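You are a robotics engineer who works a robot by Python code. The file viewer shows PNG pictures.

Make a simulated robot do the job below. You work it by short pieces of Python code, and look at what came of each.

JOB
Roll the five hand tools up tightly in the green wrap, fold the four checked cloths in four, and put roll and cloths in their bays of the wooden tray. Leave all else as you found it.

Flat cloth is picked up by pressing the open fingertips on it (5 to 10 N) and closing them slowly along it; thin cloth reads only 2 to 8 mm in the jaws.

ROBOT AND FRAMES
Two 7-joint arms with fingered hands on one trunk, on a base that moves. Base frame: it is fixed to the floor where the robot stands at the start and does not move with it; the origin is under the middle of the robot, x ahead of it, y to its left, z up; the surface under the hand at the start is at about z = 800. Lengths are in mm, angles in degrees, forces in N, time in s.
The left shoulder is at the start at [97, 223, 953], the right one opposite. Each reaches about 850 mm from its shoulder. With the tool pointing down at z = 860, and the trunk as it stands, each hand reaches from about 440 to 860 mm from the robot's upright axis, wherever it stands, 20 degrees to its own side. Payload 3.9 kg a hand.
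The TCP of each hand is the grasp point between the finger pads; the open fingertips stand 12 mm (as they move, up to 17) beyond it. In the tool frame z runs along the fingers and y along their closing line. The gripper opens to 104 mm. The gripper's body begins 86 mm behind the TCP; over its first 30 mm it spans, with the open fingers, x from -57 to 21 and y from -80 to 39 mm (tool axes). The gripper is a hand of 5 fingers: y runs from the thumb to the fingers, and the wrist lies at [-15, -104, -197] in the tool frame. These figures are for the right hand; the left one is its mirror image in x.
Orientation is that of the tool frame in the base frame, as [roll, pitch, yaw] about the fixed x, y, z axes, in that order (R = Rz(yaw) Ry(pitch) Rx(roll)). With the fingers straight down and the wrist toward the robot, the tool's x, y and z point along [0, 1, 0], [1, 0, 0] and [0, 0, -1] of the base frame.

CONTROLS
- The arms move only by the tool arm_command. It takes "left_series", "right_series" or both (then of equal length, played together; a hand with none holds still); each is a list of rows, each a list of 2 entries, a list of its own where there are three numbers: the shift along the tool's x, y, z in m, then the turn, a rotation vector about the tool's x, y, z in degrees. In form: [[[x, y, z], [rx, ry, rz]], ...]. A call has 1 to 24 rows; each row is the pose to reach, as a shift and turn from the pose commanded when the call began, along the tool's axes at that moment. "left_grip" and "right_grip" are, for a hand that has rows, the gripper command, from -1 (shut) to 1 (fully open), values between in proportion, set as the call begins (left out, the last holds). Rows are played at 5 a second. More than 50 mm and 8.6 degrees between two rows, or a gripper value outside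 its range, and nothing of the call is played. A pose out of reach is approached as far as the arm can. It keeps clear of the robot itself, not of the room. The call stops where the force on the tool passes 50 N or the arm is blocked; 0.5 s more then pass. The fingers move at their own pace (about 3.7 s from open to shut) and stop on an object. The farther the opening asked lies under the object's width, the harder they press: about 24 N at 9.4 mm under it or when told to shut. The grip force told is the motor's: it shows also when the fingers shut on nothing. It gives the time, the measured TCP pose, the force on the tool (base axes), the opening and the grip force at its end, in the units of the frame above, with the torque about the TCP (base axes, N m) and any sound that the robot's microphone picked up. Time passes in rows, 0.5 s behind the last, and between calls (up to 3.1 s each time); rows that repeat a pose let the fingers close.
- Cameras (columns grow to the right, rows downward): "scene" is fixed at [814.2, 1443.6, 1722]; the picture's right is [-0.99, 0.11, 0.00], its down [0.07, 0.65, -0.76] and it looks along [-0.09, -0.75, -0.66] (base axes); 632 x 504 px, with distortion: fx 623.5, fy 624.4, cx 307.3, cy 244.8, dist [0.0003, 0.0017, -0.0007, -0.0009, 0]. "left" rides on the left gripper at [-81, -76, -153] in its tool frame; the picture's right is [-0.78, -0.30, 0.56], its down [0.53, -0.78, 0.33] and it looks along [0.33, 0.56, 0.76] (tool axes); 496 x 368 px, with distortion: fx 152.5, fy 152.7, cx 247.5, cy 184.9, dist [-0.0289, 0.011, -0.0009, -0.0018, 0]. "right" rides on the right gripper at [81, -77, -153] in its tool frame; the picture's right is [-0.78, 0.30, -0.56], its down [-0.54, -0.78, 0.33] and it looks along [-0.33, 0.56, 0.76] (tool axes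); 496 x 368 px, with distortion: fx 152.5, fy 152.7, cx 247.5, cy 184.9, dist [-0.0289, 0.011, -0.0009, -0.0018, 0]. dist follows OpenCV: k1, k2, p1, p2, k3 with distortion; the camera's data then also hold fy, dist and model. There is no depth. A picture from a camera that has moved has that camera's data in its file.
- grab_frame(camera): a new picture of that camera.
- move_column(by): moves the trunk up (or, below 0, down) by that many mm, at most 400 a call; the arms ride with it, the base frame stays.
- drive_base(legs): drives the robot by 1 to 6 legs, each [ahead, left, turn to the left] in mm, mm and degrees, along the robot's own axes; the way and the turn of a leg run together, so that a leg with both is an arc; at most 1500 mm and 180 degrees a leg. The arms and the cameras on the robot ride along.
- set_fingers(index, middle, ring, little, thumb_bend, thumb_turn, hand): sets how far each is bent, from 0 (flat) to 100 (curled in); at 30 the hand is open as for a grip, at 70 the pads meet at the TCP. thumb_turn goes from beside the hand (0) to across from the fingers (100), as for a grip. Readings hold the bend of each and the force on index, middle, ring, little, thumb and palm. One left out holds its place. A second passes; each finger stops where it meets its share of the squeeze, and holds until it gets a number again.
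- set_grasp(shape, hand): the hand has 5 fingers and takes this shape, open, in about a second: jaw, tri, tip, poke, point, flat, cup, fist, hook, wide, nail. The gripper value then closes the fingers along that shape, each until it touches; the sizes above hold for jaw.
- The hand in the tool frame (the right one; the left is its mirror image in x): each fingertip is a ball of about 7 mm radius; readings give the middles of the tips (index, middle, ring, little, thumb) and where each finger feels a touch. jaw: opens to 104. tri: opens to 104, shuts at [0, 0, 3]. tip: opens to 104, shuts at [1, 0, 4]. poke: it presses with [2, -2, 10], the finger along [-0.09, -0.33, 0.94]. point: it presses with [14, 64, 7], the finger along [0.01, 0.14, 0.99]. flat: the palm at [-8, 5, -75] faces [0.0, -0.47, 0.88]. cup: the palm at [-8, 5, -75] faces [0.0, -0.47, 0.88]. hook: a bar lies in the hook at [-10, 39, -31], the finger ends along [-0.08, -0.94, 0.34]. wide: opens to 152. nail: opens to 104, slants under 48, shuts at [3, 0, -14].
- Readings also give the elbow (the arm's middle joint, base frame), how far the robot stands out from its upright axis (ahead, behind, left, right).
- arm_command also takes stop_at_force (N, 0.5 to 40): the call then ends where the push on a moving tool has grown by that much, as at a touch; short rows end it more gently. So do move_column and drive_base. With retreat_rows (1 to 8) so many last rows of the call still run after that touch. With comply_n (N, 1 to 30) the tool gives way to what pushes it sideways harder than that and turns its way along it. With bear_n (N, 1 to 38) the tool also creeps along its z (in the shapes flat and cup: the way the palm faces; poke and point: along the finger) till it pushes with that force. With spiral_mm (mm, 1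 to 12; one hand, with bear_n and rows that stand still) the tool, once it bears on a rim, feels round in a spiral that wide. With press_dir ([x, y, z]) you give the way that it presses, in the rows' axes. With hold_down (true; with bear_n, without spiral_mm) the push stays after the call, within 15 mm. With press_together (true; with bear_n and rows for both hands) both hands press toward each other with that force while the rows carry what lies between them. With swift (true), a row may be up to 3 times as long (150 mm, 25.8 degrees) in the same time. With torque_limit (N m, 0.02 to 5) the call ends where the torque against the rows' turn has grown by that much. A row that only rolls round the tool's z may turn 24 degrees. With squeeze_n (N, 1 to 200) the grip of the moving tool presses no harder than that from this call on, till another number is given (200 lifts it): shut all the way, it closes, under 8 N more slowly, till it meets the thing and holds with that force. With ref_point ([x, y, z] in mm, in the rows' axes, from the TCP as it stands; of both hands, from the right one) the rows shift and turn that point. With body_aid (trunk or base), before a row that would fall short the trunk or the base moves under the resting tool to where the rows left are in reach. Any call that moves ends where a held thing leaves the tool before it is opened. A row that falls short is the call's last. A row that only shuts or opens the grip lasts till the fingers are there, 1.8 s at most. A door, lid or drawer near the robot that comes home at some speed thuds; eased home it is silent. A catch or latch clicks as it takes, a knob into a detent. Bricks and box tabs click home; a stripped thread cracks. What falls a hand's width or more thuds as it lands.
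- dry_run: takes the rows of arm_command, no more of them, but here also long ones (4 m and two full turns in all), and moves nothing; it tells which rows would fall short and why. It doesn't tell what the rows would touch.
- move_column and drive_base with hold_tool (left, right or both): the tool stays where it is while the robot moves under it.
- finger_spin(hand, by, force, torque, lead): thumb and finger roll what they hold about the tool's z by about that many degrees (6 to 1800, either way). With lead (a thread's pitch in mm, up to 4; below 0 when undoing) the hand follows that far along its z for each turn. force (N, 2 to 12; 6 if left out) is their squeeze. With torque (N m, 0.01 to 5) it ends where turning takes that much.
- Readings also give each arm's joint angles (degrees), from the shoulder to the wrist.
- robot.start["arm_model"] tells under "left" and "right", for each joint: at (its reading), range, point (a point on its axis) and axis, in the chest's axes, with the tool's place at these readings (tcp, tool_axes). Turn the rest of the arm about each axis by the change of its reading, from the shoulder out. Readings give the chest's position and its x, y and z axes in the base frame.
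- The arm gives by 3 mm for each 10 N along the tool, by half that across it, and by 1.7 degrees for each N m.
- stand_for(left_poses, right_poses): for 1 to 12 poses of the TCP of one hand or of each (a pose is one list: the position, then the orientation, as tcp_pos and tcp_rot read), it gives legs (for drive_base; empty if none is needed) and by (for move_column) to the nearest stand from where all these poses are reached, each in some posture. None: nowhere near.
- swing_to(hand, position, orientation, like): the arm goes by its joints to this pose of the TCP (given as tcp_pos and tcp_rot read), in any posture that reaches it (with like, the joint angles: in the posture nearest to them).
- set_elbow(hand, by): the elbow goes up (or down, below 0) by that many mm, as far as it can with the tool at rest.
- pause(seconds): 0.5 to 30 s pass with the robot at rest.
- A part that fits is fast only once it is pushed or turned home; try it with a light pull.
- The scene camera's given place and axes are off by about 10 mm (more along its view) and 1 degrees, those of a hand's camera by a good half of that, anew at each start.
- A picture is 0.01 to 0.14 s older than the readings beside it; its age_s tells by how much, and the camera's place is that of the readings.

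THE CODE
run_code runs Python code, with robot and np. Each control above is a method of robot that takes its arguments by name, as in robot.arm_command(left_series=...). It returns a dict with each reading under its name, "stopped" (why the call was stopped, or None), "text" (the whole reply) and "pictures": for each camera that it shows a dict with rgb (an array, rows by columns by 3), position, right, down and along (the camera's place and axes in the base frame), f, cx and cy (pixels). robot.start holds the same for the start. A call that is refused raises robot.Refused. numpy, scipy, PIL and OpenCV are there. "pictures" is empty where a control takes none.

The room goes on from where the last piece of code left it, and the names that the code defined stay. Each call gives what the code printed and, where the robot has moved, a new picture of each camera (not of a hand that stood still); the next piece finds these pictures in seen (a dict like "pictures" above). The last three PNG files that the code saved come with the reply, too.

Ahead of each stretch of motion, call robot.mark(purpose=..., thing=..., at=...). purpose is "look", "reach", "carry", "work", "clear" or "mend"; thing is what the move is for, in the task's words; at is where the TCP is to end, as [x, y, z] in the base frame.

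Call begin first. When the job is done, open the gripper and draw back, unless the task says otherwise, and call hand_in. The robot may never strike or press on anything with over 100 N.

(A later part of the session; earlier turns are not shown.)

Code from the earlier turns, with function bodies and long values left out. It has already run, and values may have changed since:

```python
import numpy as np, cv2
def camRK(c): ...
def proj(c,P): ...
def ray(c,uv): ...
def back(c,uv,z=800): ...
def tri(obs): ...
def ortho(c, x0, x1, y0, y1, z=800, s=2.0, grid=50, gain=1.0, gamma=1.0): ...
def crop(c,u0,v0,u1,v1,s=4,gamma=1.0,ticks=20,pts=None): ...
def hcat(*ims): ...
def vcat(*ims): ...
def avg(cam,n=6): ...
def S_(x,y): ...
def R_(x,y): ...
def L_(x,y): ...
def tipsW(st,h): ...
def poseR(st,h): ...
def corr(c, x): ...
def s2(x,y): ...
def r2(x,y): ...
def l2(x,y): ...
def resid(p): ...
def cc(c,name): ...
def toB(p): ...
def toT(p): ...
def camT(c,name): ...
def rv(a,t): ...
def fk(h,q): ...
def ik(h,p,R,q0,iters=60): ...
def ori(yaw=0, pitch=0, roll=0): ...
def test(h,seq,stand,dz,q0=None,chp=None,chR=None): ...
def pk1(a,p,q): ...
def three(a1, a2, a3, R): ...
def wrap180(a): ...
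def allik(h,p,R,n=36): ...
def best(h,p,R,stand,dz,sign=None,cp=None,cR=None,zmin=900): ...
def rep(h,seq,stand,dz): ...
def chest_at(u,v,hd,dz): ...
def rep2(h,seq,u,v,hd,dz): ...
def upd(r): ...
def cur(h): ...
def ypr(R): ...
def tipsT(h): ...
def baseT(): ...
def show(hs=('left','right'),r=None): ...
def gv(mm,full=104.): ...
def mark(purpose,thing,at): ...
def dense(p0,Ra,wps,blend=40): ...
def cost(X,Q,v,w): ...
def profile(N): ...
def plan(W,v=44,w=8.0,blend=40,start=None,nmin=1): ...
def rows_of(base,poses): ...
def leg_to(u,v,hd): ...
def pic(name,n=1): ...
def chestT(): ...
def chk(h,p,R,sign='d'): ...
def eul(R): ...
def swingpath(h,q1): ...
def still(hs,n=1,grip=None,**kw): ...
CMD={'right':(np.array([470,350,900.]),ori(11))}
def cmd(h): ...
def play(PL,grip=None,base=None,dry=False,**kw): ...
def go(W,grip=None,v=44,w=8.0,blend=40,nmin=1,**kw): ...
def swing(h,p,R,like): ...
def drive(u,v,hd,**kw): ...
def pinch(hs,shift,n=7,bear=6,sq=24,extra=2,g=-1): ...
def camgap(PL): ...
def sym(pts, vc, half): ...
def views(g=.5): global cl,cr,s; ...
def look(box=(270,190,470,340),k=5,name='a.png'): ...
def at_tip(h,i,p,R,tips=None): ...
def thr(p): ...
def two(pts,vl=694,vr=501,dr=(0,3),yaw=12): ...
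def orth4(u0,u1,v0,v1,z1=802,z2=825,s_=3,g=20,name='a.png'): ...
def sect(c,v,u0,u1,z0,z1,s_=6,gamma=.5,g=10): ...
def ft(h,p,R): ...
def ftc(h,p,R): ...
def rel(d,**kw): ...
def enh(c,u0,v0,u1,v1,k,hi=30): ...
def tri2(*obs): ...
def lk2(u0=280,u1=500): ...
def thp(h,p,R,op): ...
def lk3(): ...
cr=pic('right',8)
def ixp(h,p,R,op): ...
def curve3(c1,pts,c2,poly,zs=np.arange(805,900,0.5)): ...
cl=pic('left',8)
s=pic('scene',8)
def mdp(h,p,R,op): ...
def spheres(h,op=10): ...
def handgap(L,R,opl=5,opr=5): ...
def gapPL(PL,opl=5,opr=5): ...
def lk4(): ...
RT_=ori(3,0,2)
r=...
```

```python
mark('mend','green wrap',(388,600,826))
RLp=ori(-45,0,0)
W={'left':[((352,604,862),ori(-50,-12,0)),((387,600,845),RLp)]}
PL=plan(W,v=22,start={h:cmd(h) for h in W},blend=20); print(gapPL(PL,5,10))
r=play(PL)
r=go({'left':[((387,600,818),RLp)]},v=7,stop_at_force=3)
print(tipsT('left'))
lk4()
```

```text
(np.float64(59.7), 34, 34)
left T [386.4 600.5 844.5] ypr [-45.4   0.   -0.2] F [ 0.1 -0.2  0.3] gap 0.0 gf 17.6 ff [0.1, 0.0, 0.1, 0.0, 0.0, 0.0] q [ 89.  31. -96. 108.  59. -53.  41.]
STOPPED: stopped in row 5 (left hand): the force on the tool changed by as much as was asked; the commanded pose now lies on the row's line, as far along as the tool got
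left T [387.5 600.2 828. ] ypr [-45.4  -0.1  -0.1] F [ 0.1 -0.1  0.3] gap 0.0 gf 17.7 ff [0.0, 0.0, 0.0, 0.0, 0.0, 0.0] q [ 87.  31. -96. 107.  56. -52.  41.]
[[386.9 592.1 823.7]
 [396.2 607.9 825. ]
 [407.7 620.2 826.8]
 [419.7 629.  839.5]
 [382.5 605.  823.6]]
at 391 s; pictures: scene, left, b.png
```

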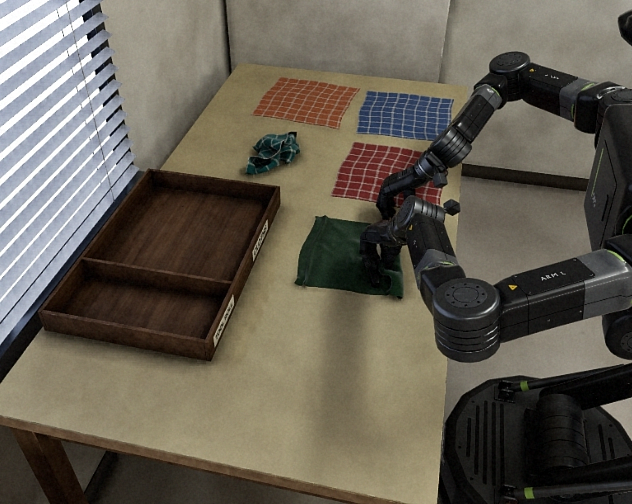

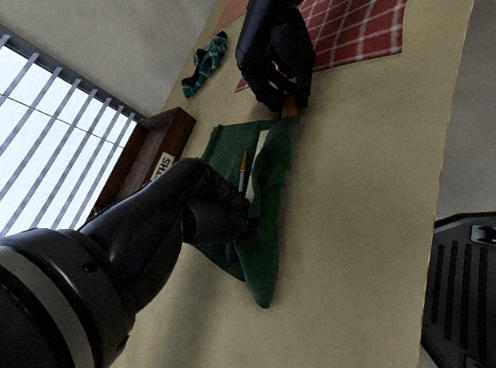

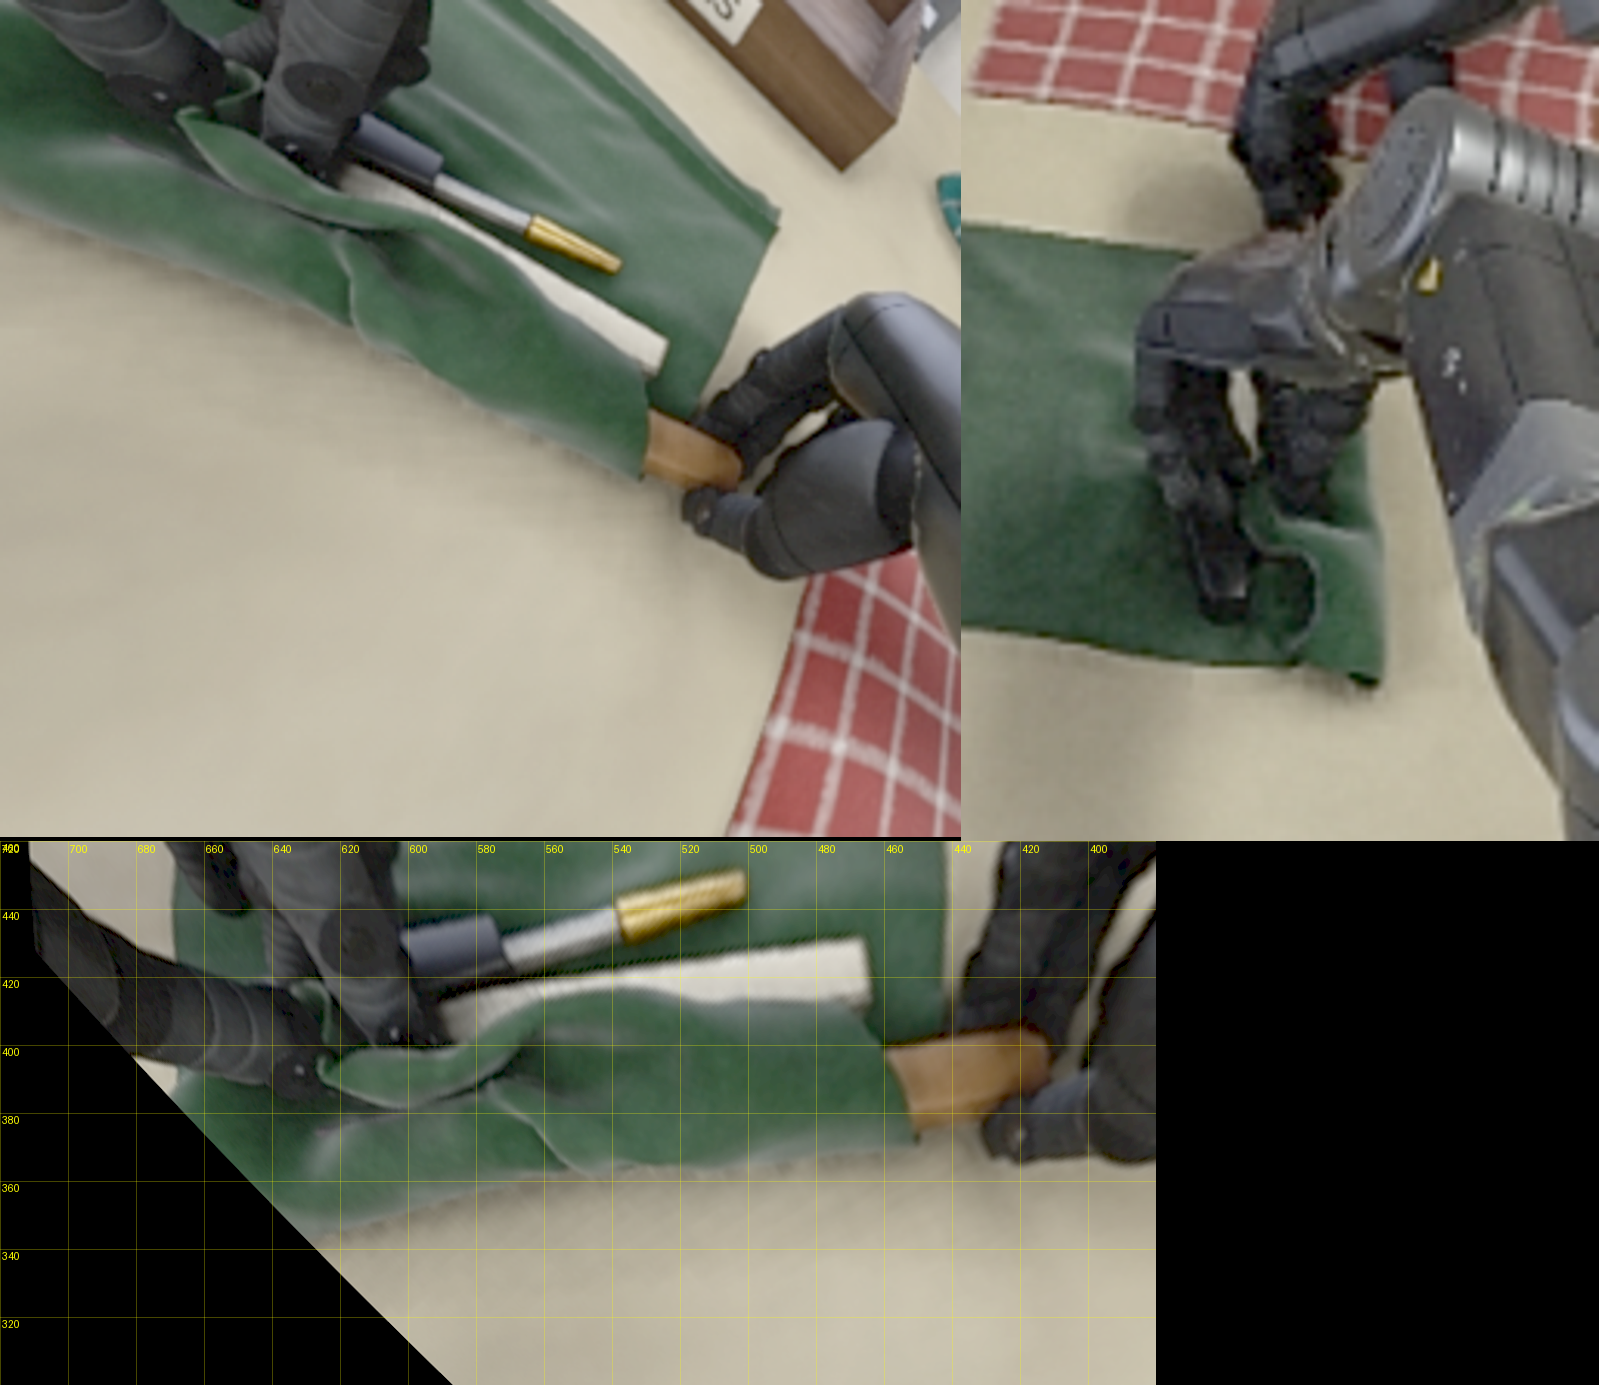

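```python
r=still(('left',),3,bear_n=5,hold_down=True); CMD.pop('left',None)
mark('mend','hand tools',(394,356,821))
r=rel({'right':(9,-70,1)},v=8,stop_at_force=6)
show(('left','right'))
lk4()
```

```text
left T [387.4 600.3 827.2] ypr [-45.4  -0.2  -0. ] F [ 0.8 -1.   3.7] gap 0.0 gf 17.6 ff [0.0, 0.0, 3.1, 0.1, 0.0, 0.0] q [ 86.  31. -96. 107.  56. -52.  41.]
right T [394.2 356.  819.1] ypr [3.  0.2 1.8] F [-0.2 -0.1 -0.4] gap 7.3 gf 9.9 ff [7.1, 4.1, 0.0, 0.0, 9.6, 0.0] q [ 84.  63. -96. 118.  44. -58.  67.]
left T [387.5 599.7 826.7] ypr [-45.4  -0.2   0.1] F [ 0.8 -0.2  3.9] gap 0.0 gf 17.7 ff [0.0, 0.1, 3.4, 0.1, 0.0, 0.1] q [ 86.  31. -96. 107.  56. -52.  41.]
right T [394.2 356.  819.1] ypr [3.  0.2 1.8] F [-0.2 -0.1 -0.4] gap 7.3 gf 9.9 ff [7.1, 4.1, 0.0, 0.0, 9.6, 0.0] q [ 84.  63. -96. 118.  44. -58.  67.]
at 395 s; pictures: scene, right, b.png
```

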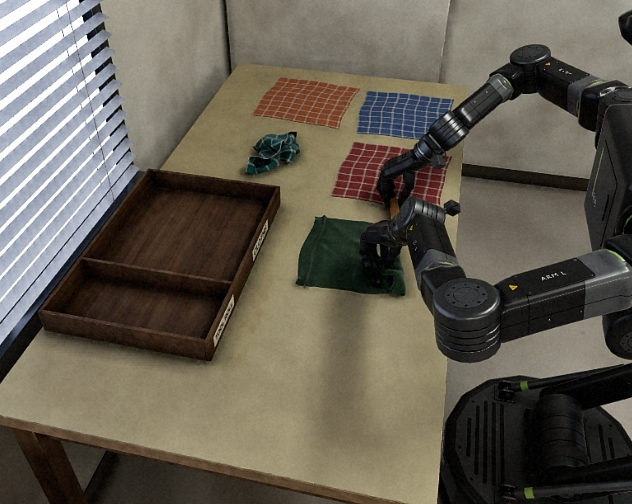

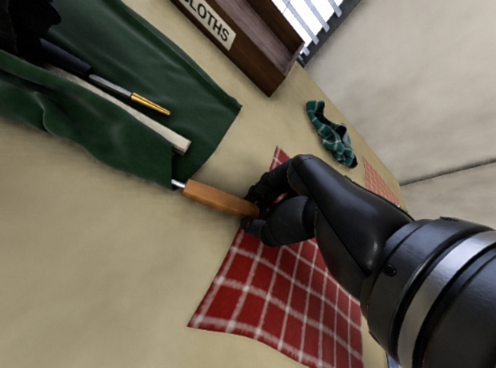

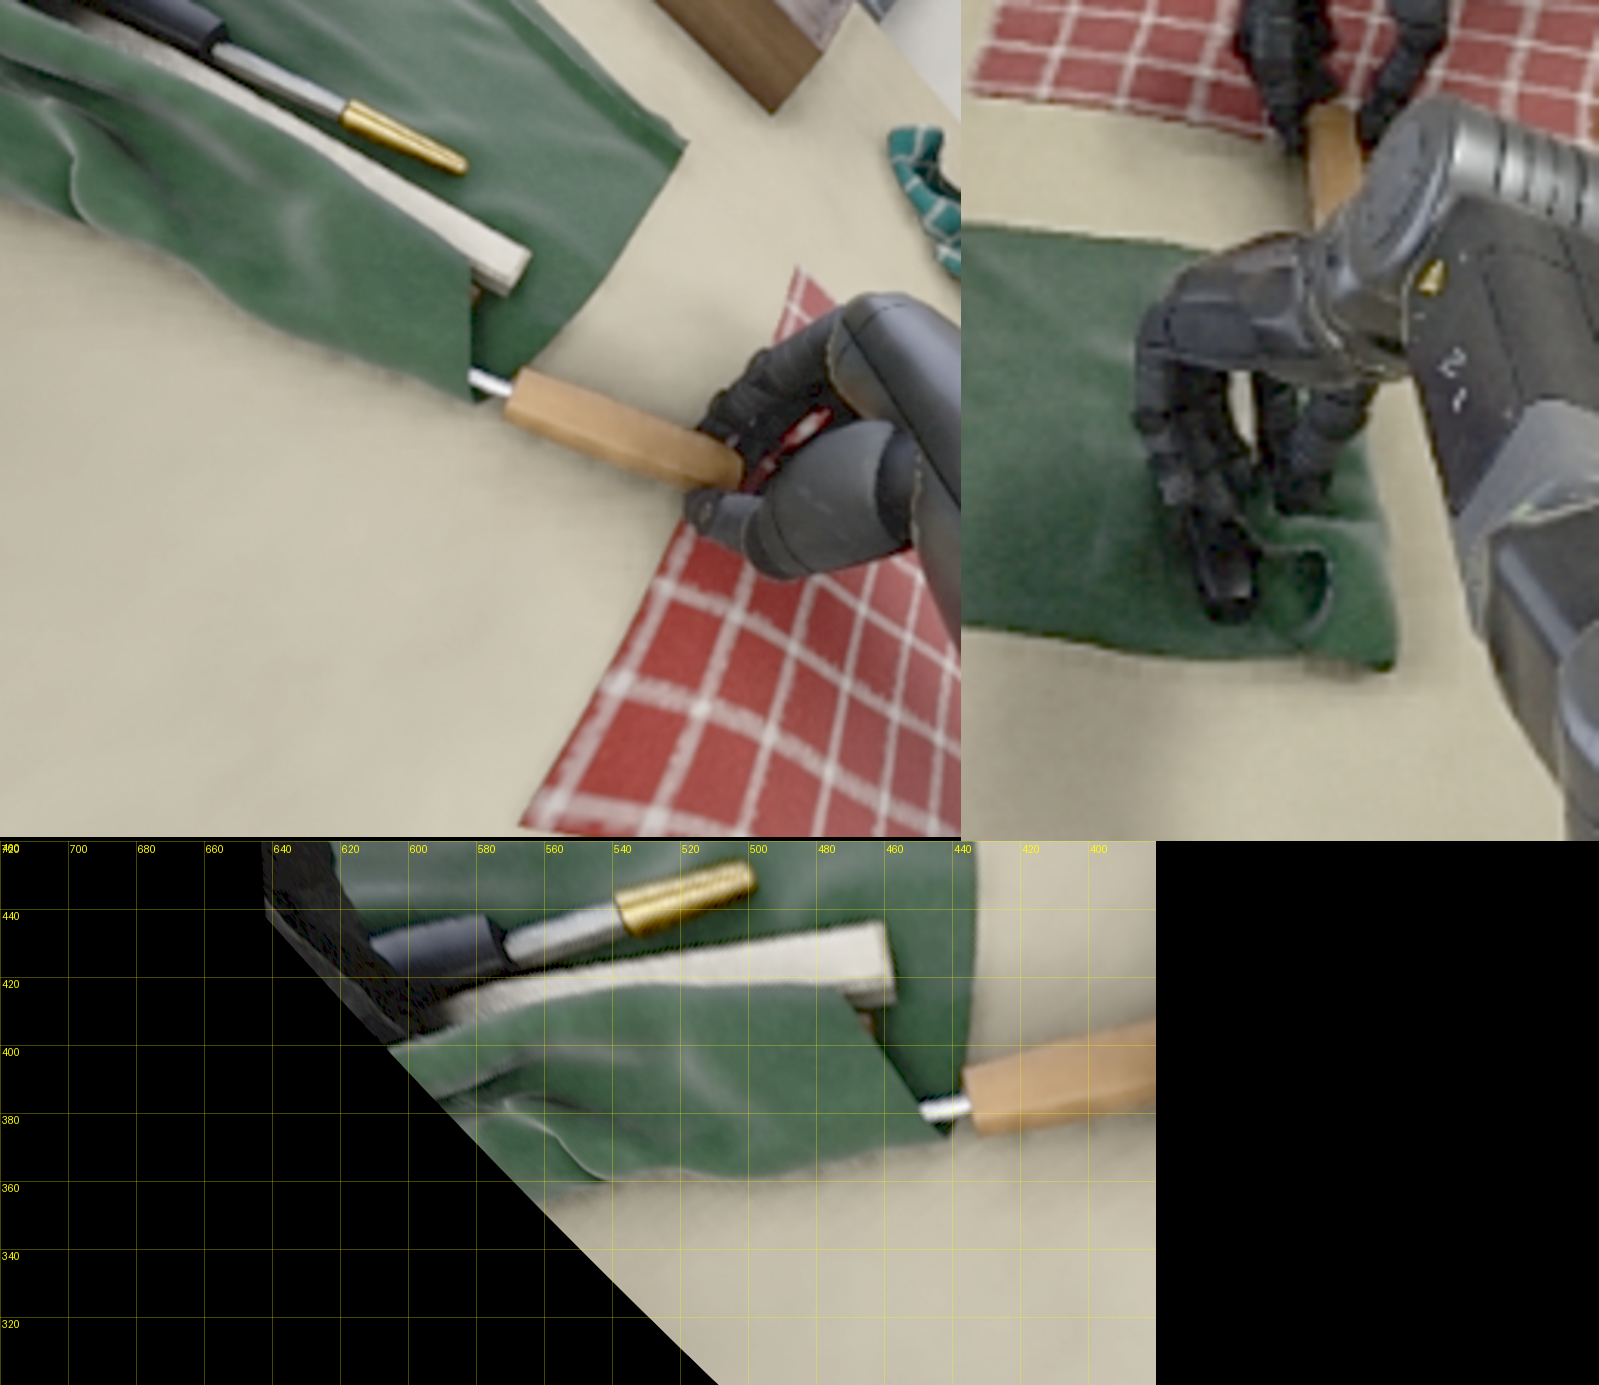

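```python
mark('mend','hand tools',(400,400,850))
CMD.pop('left',None)
W={'left':[((378,596,858),ori(-48,-5,0)),((326,585,850),ori(-58,-28,0))]}
r=go(W,v=22,blend=20)
W={'right':[((396,350,835),RT_),((398,372,850),RT_)]}
r=go(W,v=10,blend=8,stop_at_force=4)
def lk5(v0=340,v1=700):
    views()
    vcat(hcat(crop(cr,20,40,330,310,s=3.1,gamma=.45,ticks=0),crop(s,320,165,440,315,s=5.6,gamma=.5,ticks=0)),ortho(cr,300,470,v0,v1,z=812,s=3.4,grid=20,gamma=.45)).save('b.png')
lk5()
```

```text
left T [325.1 586.1 848. ] ypr [-57.7 -27.9  -0.1] F [ 0.2 -0.3  0.5] gap 0.0 gf 17.8 ff [0.0, 0.1, 0.0, 0.1, 0.0, 0.0] q [ 67.  46. -88. 124.  23. -30.  47.]
right T [397.5 371.1 848.1] ypr [3.  0.2 1.8] F [-0.2 -0.4 -0.3] gap 8.0 gf 10.2 ff [7.4, 3.5, 0.0, 0.0, 9.7, 0.0] q [ 89.  61. -95. 119.  49. -62.  67.]
at 399 s; pictures: scene, right, left, b.png
```

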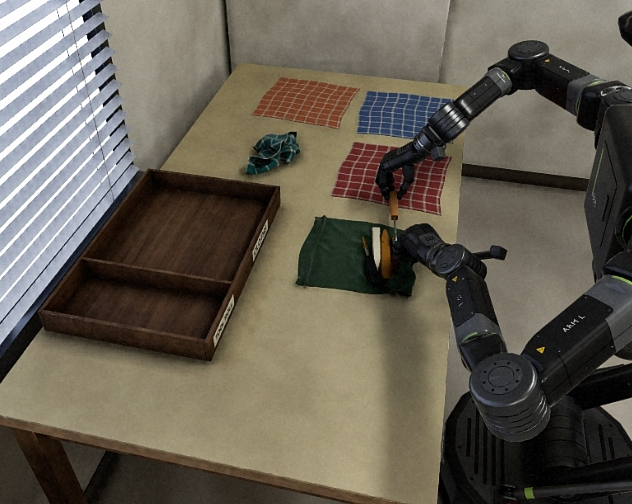

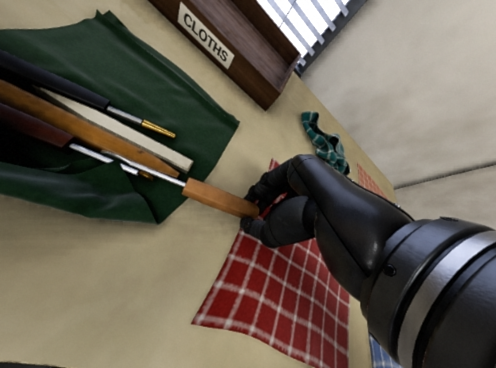

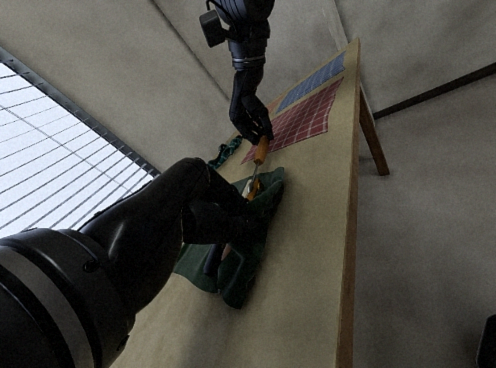

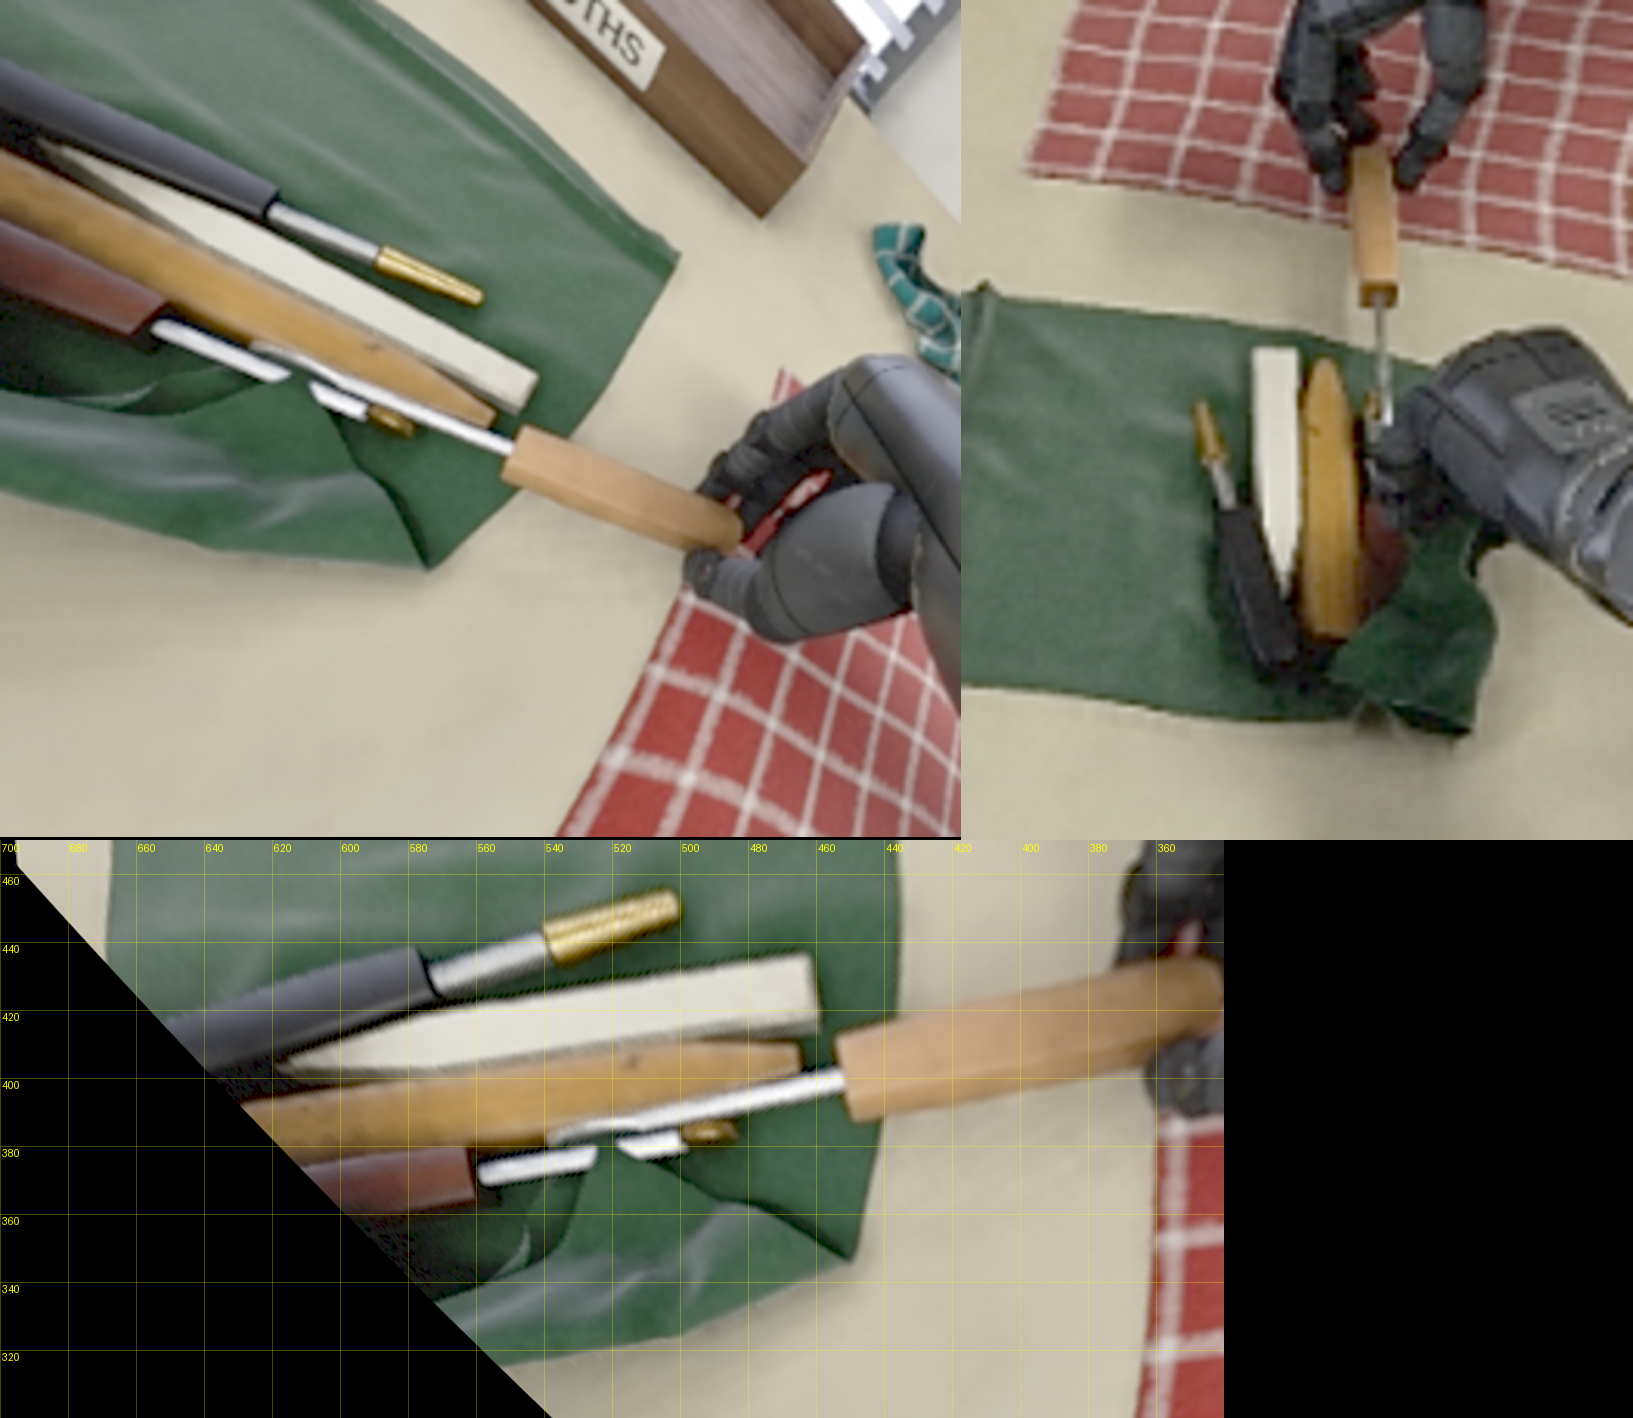

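```python
hcat(crop(cr,80,130,280,240,s=5,gamma=.45,ticks=10),crop(s,375,180,415,255,s=8,gamma=.45,ticks=5),crop(cl,235,130,285,200,s=8,gamma=.35,ticks=10)).save('a.png')
```

```text
at 399 s; pictures: a.png
```

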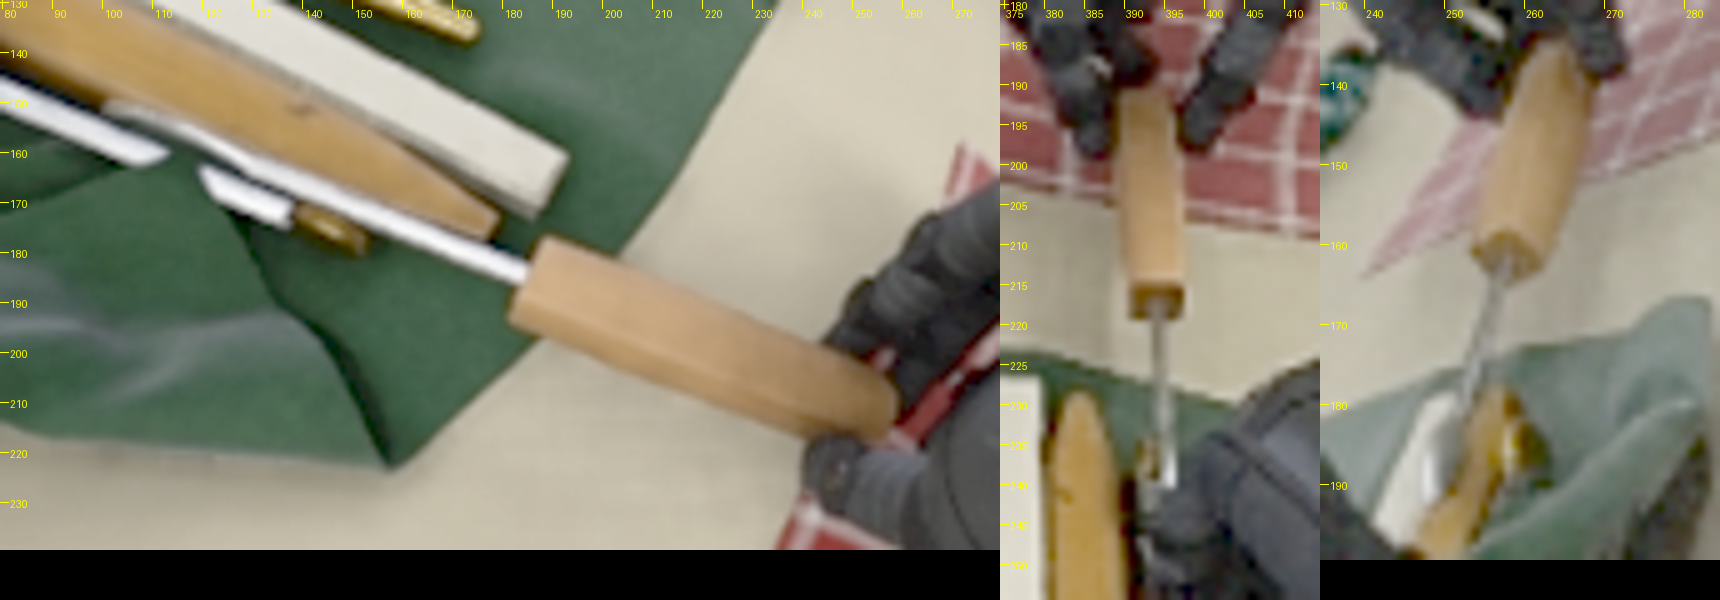

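```python
sh=tri2((cr,184,185.5),(s,394,217),(cl,257.5,161.5)); tp_=tri2((cr,100,150.5),(s,394.7,240.5),(cl,248,191))
print(sh,tp_,cur('right')[0])
```

```text
(array([386. , 450.2, 840.1]), [0.7, 0.5, 0.9]) (array([373.6, 526.9, 834. ]), [1.2, 1.7, 2.3]) [397.5 371.1 848.1]
at 399 s; pictures: none, as the robot has not moved
```

```python
mark('carry','hand tools',(409,489,827))
Rp=ori(-0.7,4,4.5)
W={'right':[((408,440,852),ori(1,2,4)),((409.5,489,846),Rp),((409.5,489,838),Rp)]}
PL=plan(W,v=22,start={h:cmd(h) for h in W},blend=12); print(gapPL(PL,5,10), handgap(cur('left'),(np.array((409.5,489,826.)),Rp)))
r=play(PL)
r=go({'right':[((409.5,489,823),Rp)]},v=5,stop_at_force=2)
print(tipsT('right'))
lk5(400,700)
```

```text
(np.float64(45.6), 4, 34) (np.float64(39.1), 4, 34)
right T [408.5 487.4 835.3] ypr [-0.4  4.2  4.4] F [-0.2 -0.4 -0.2] gap 8.0 gf 10.5 ff [7.4, 3.5, 0.0, 0.0, 9.7, 0.0] q [ 86.  41. -94. 112.  49. -72.  81.]
STOPPED: stopped in row 5 (right hand): the force on the tool changed by as much as was asked; the commanded pose now lies on the row's line, as far along as the tool got
right T [409.2 488.  826.8] ypr [-0.4  4.2  4.4] F [-0.2 -0.6  1.4] gap 8.0 gf 11.7 ff [8.7, 5.7, 0.0, 0.1, 11.5, 0.0] q [ 85.  40. -94. 112.  48. -72.  81.]
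[[423.2 495.2 821.8]
 [420.7 476.7 820.1]
 [414.  460.3 824.4]
 [417.  444.6 836.1]
 [395.7 488.1 825.4]]
at 403 s; pictures: scene, right, b.png
```

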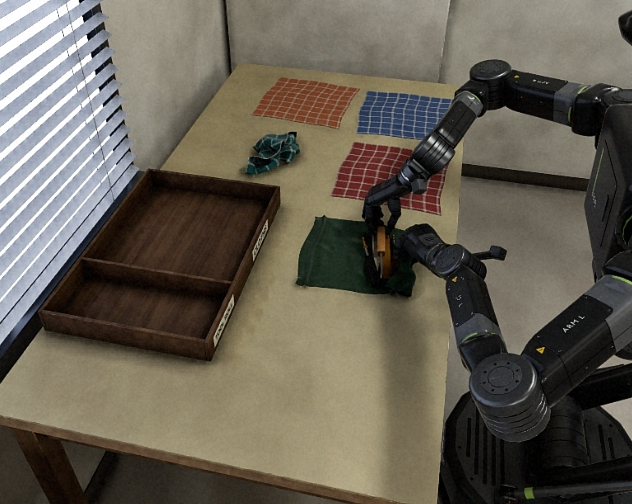

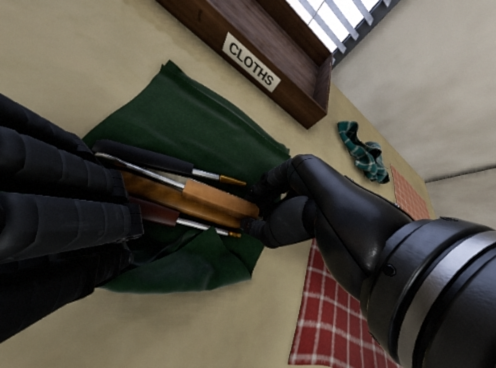

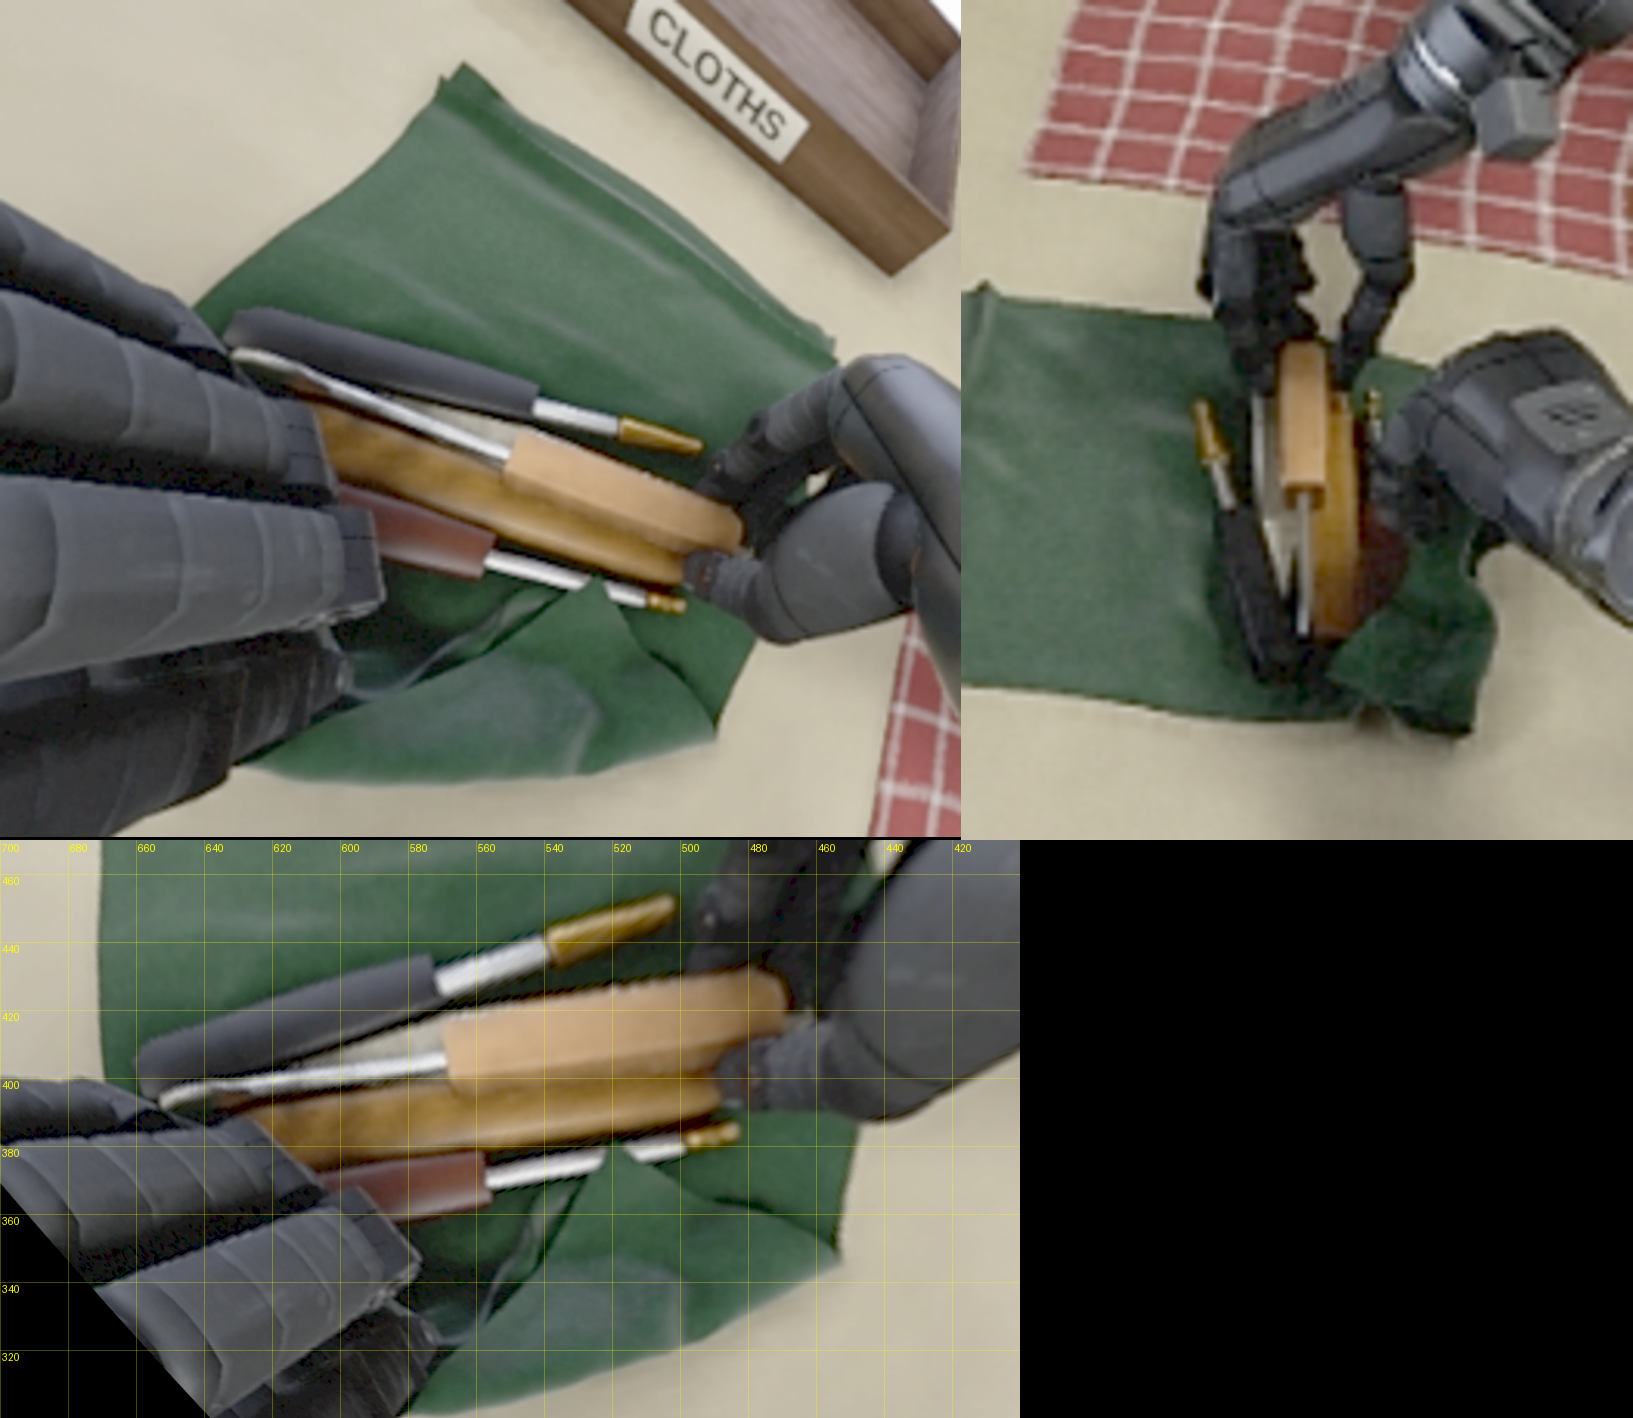

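```python
mark('clear','hand tools',(375,465,885))
r=still(('right',),3,grip={'right':gv(22)}); CMD.pop('right',None)
W={'right':[((409,486,860),Rp),((372,462,892),ori(25,10,8))],'left':[((330,586,853),ori(-58,-26,0)),((352,578,868),ori(-42,0,-8))]}
PL=plan(W,v=20,start={h:cmd(h) for h in W},blend=12); print(gapPL(PL,5,40),len(PL['left']))
r=play(PL,grip={'right':gv(40)})
lk5(400,700)
```

```text
right T [408.6 487.9 826.8] ypr [-0.4  4.2  4.4] F [ 0.1 -0.3  0.3] gap 22.8 gf 0.0 ff [0.1, 0.2, 0.1, 0.1, 0.0, 0.1] q [ 85.  40. -94. 112.  47. -72.  81.]
(np.float64(36.3), 4, 34) 7
right T [371.8 461.8 892.2] ypr [24.6 10.   7.8] F [ 0.2 -0.3  0.1] gap 38.8 gf 0.0 ff [0.1, 0.0, 0.0, 0.1, 0.0, 0.0] q [ 92.  51. -89. 114.  75. -65.  45.]
left T [351.3 578.7 866.3] ypr [-41.8  -0.   -7.8] F [ 0.1  0.1 -0.2] gap 0.0 gf 17.8 ff [0.0, 0.1, 0.0, 0.0, 0.0, 0.2] q [ 87.  31. -91. 113.  60. -56.  49.]
at 407 s; pictures: scene, right, left, b.png
```

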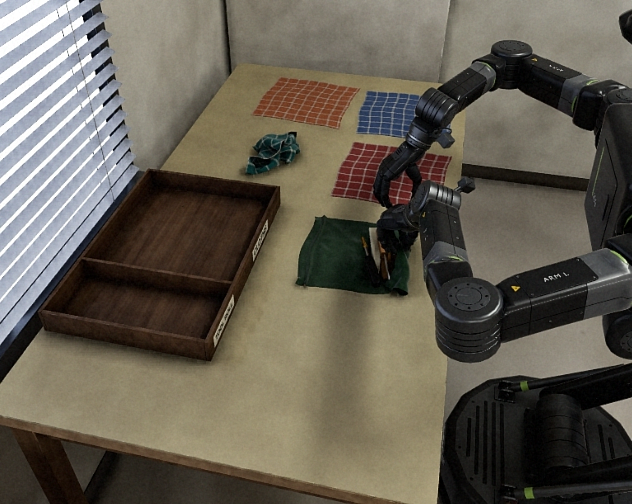

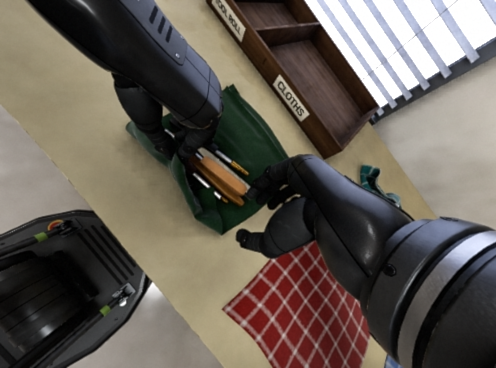

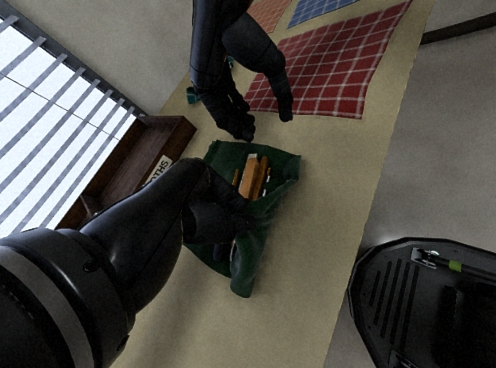

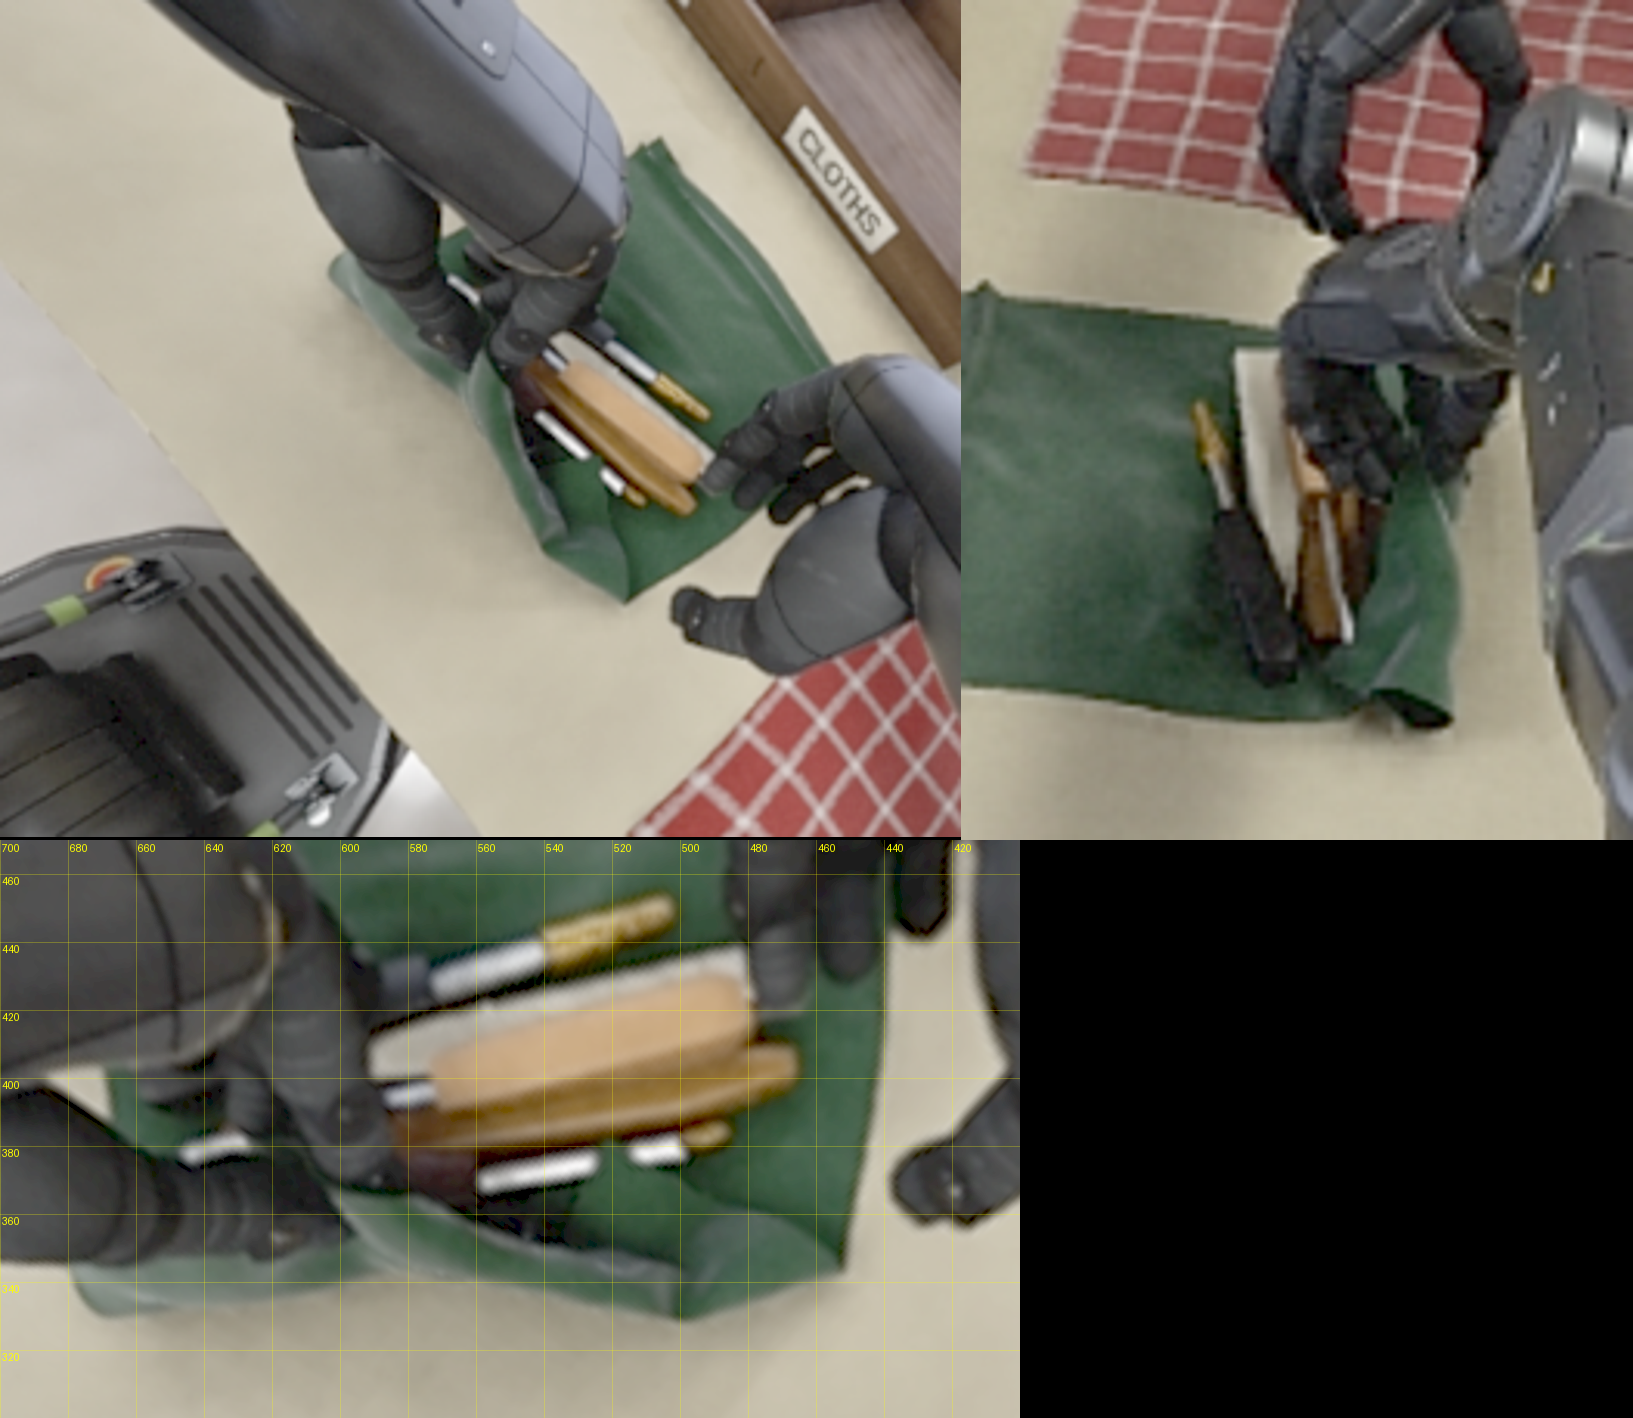

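```python
show(); lk5(400,720)
vcat(hcat(crop(cl,166,40,496,330,s=3.0,gamma=.45,ticks=0),crop(cr,0,40,330,330,s=3.0,gamma=.45,ticks=0)),crop(s,200,120,600,400,s=3,gamma=.6,ticks=0)).save('a.png')
```

```text
left T [351.3 578.7 866.3] ypr [-41.8  -0.   -7.8] F [ 0.1  0.1 -0.2] gap 0.0 gf 17.8 ff [0.0, 0.1, 0.0, 0.0, 0.0, 0.2] q [ 87.  31. -91. 113.  60. -56.  49.]
right T [371.8 461.8 892.2] ypr [24.6 10.   7.8] F [ 0.2 -0.3  0.1] gap 38.8 gf 0.0 ff [0.1, 0.0, 0.0, 0.1, 0.0, 0.0] q [ 92.  51. -89. 114.  75. -65.  45.]
at 407 s; pictures: b.png, a.png
```

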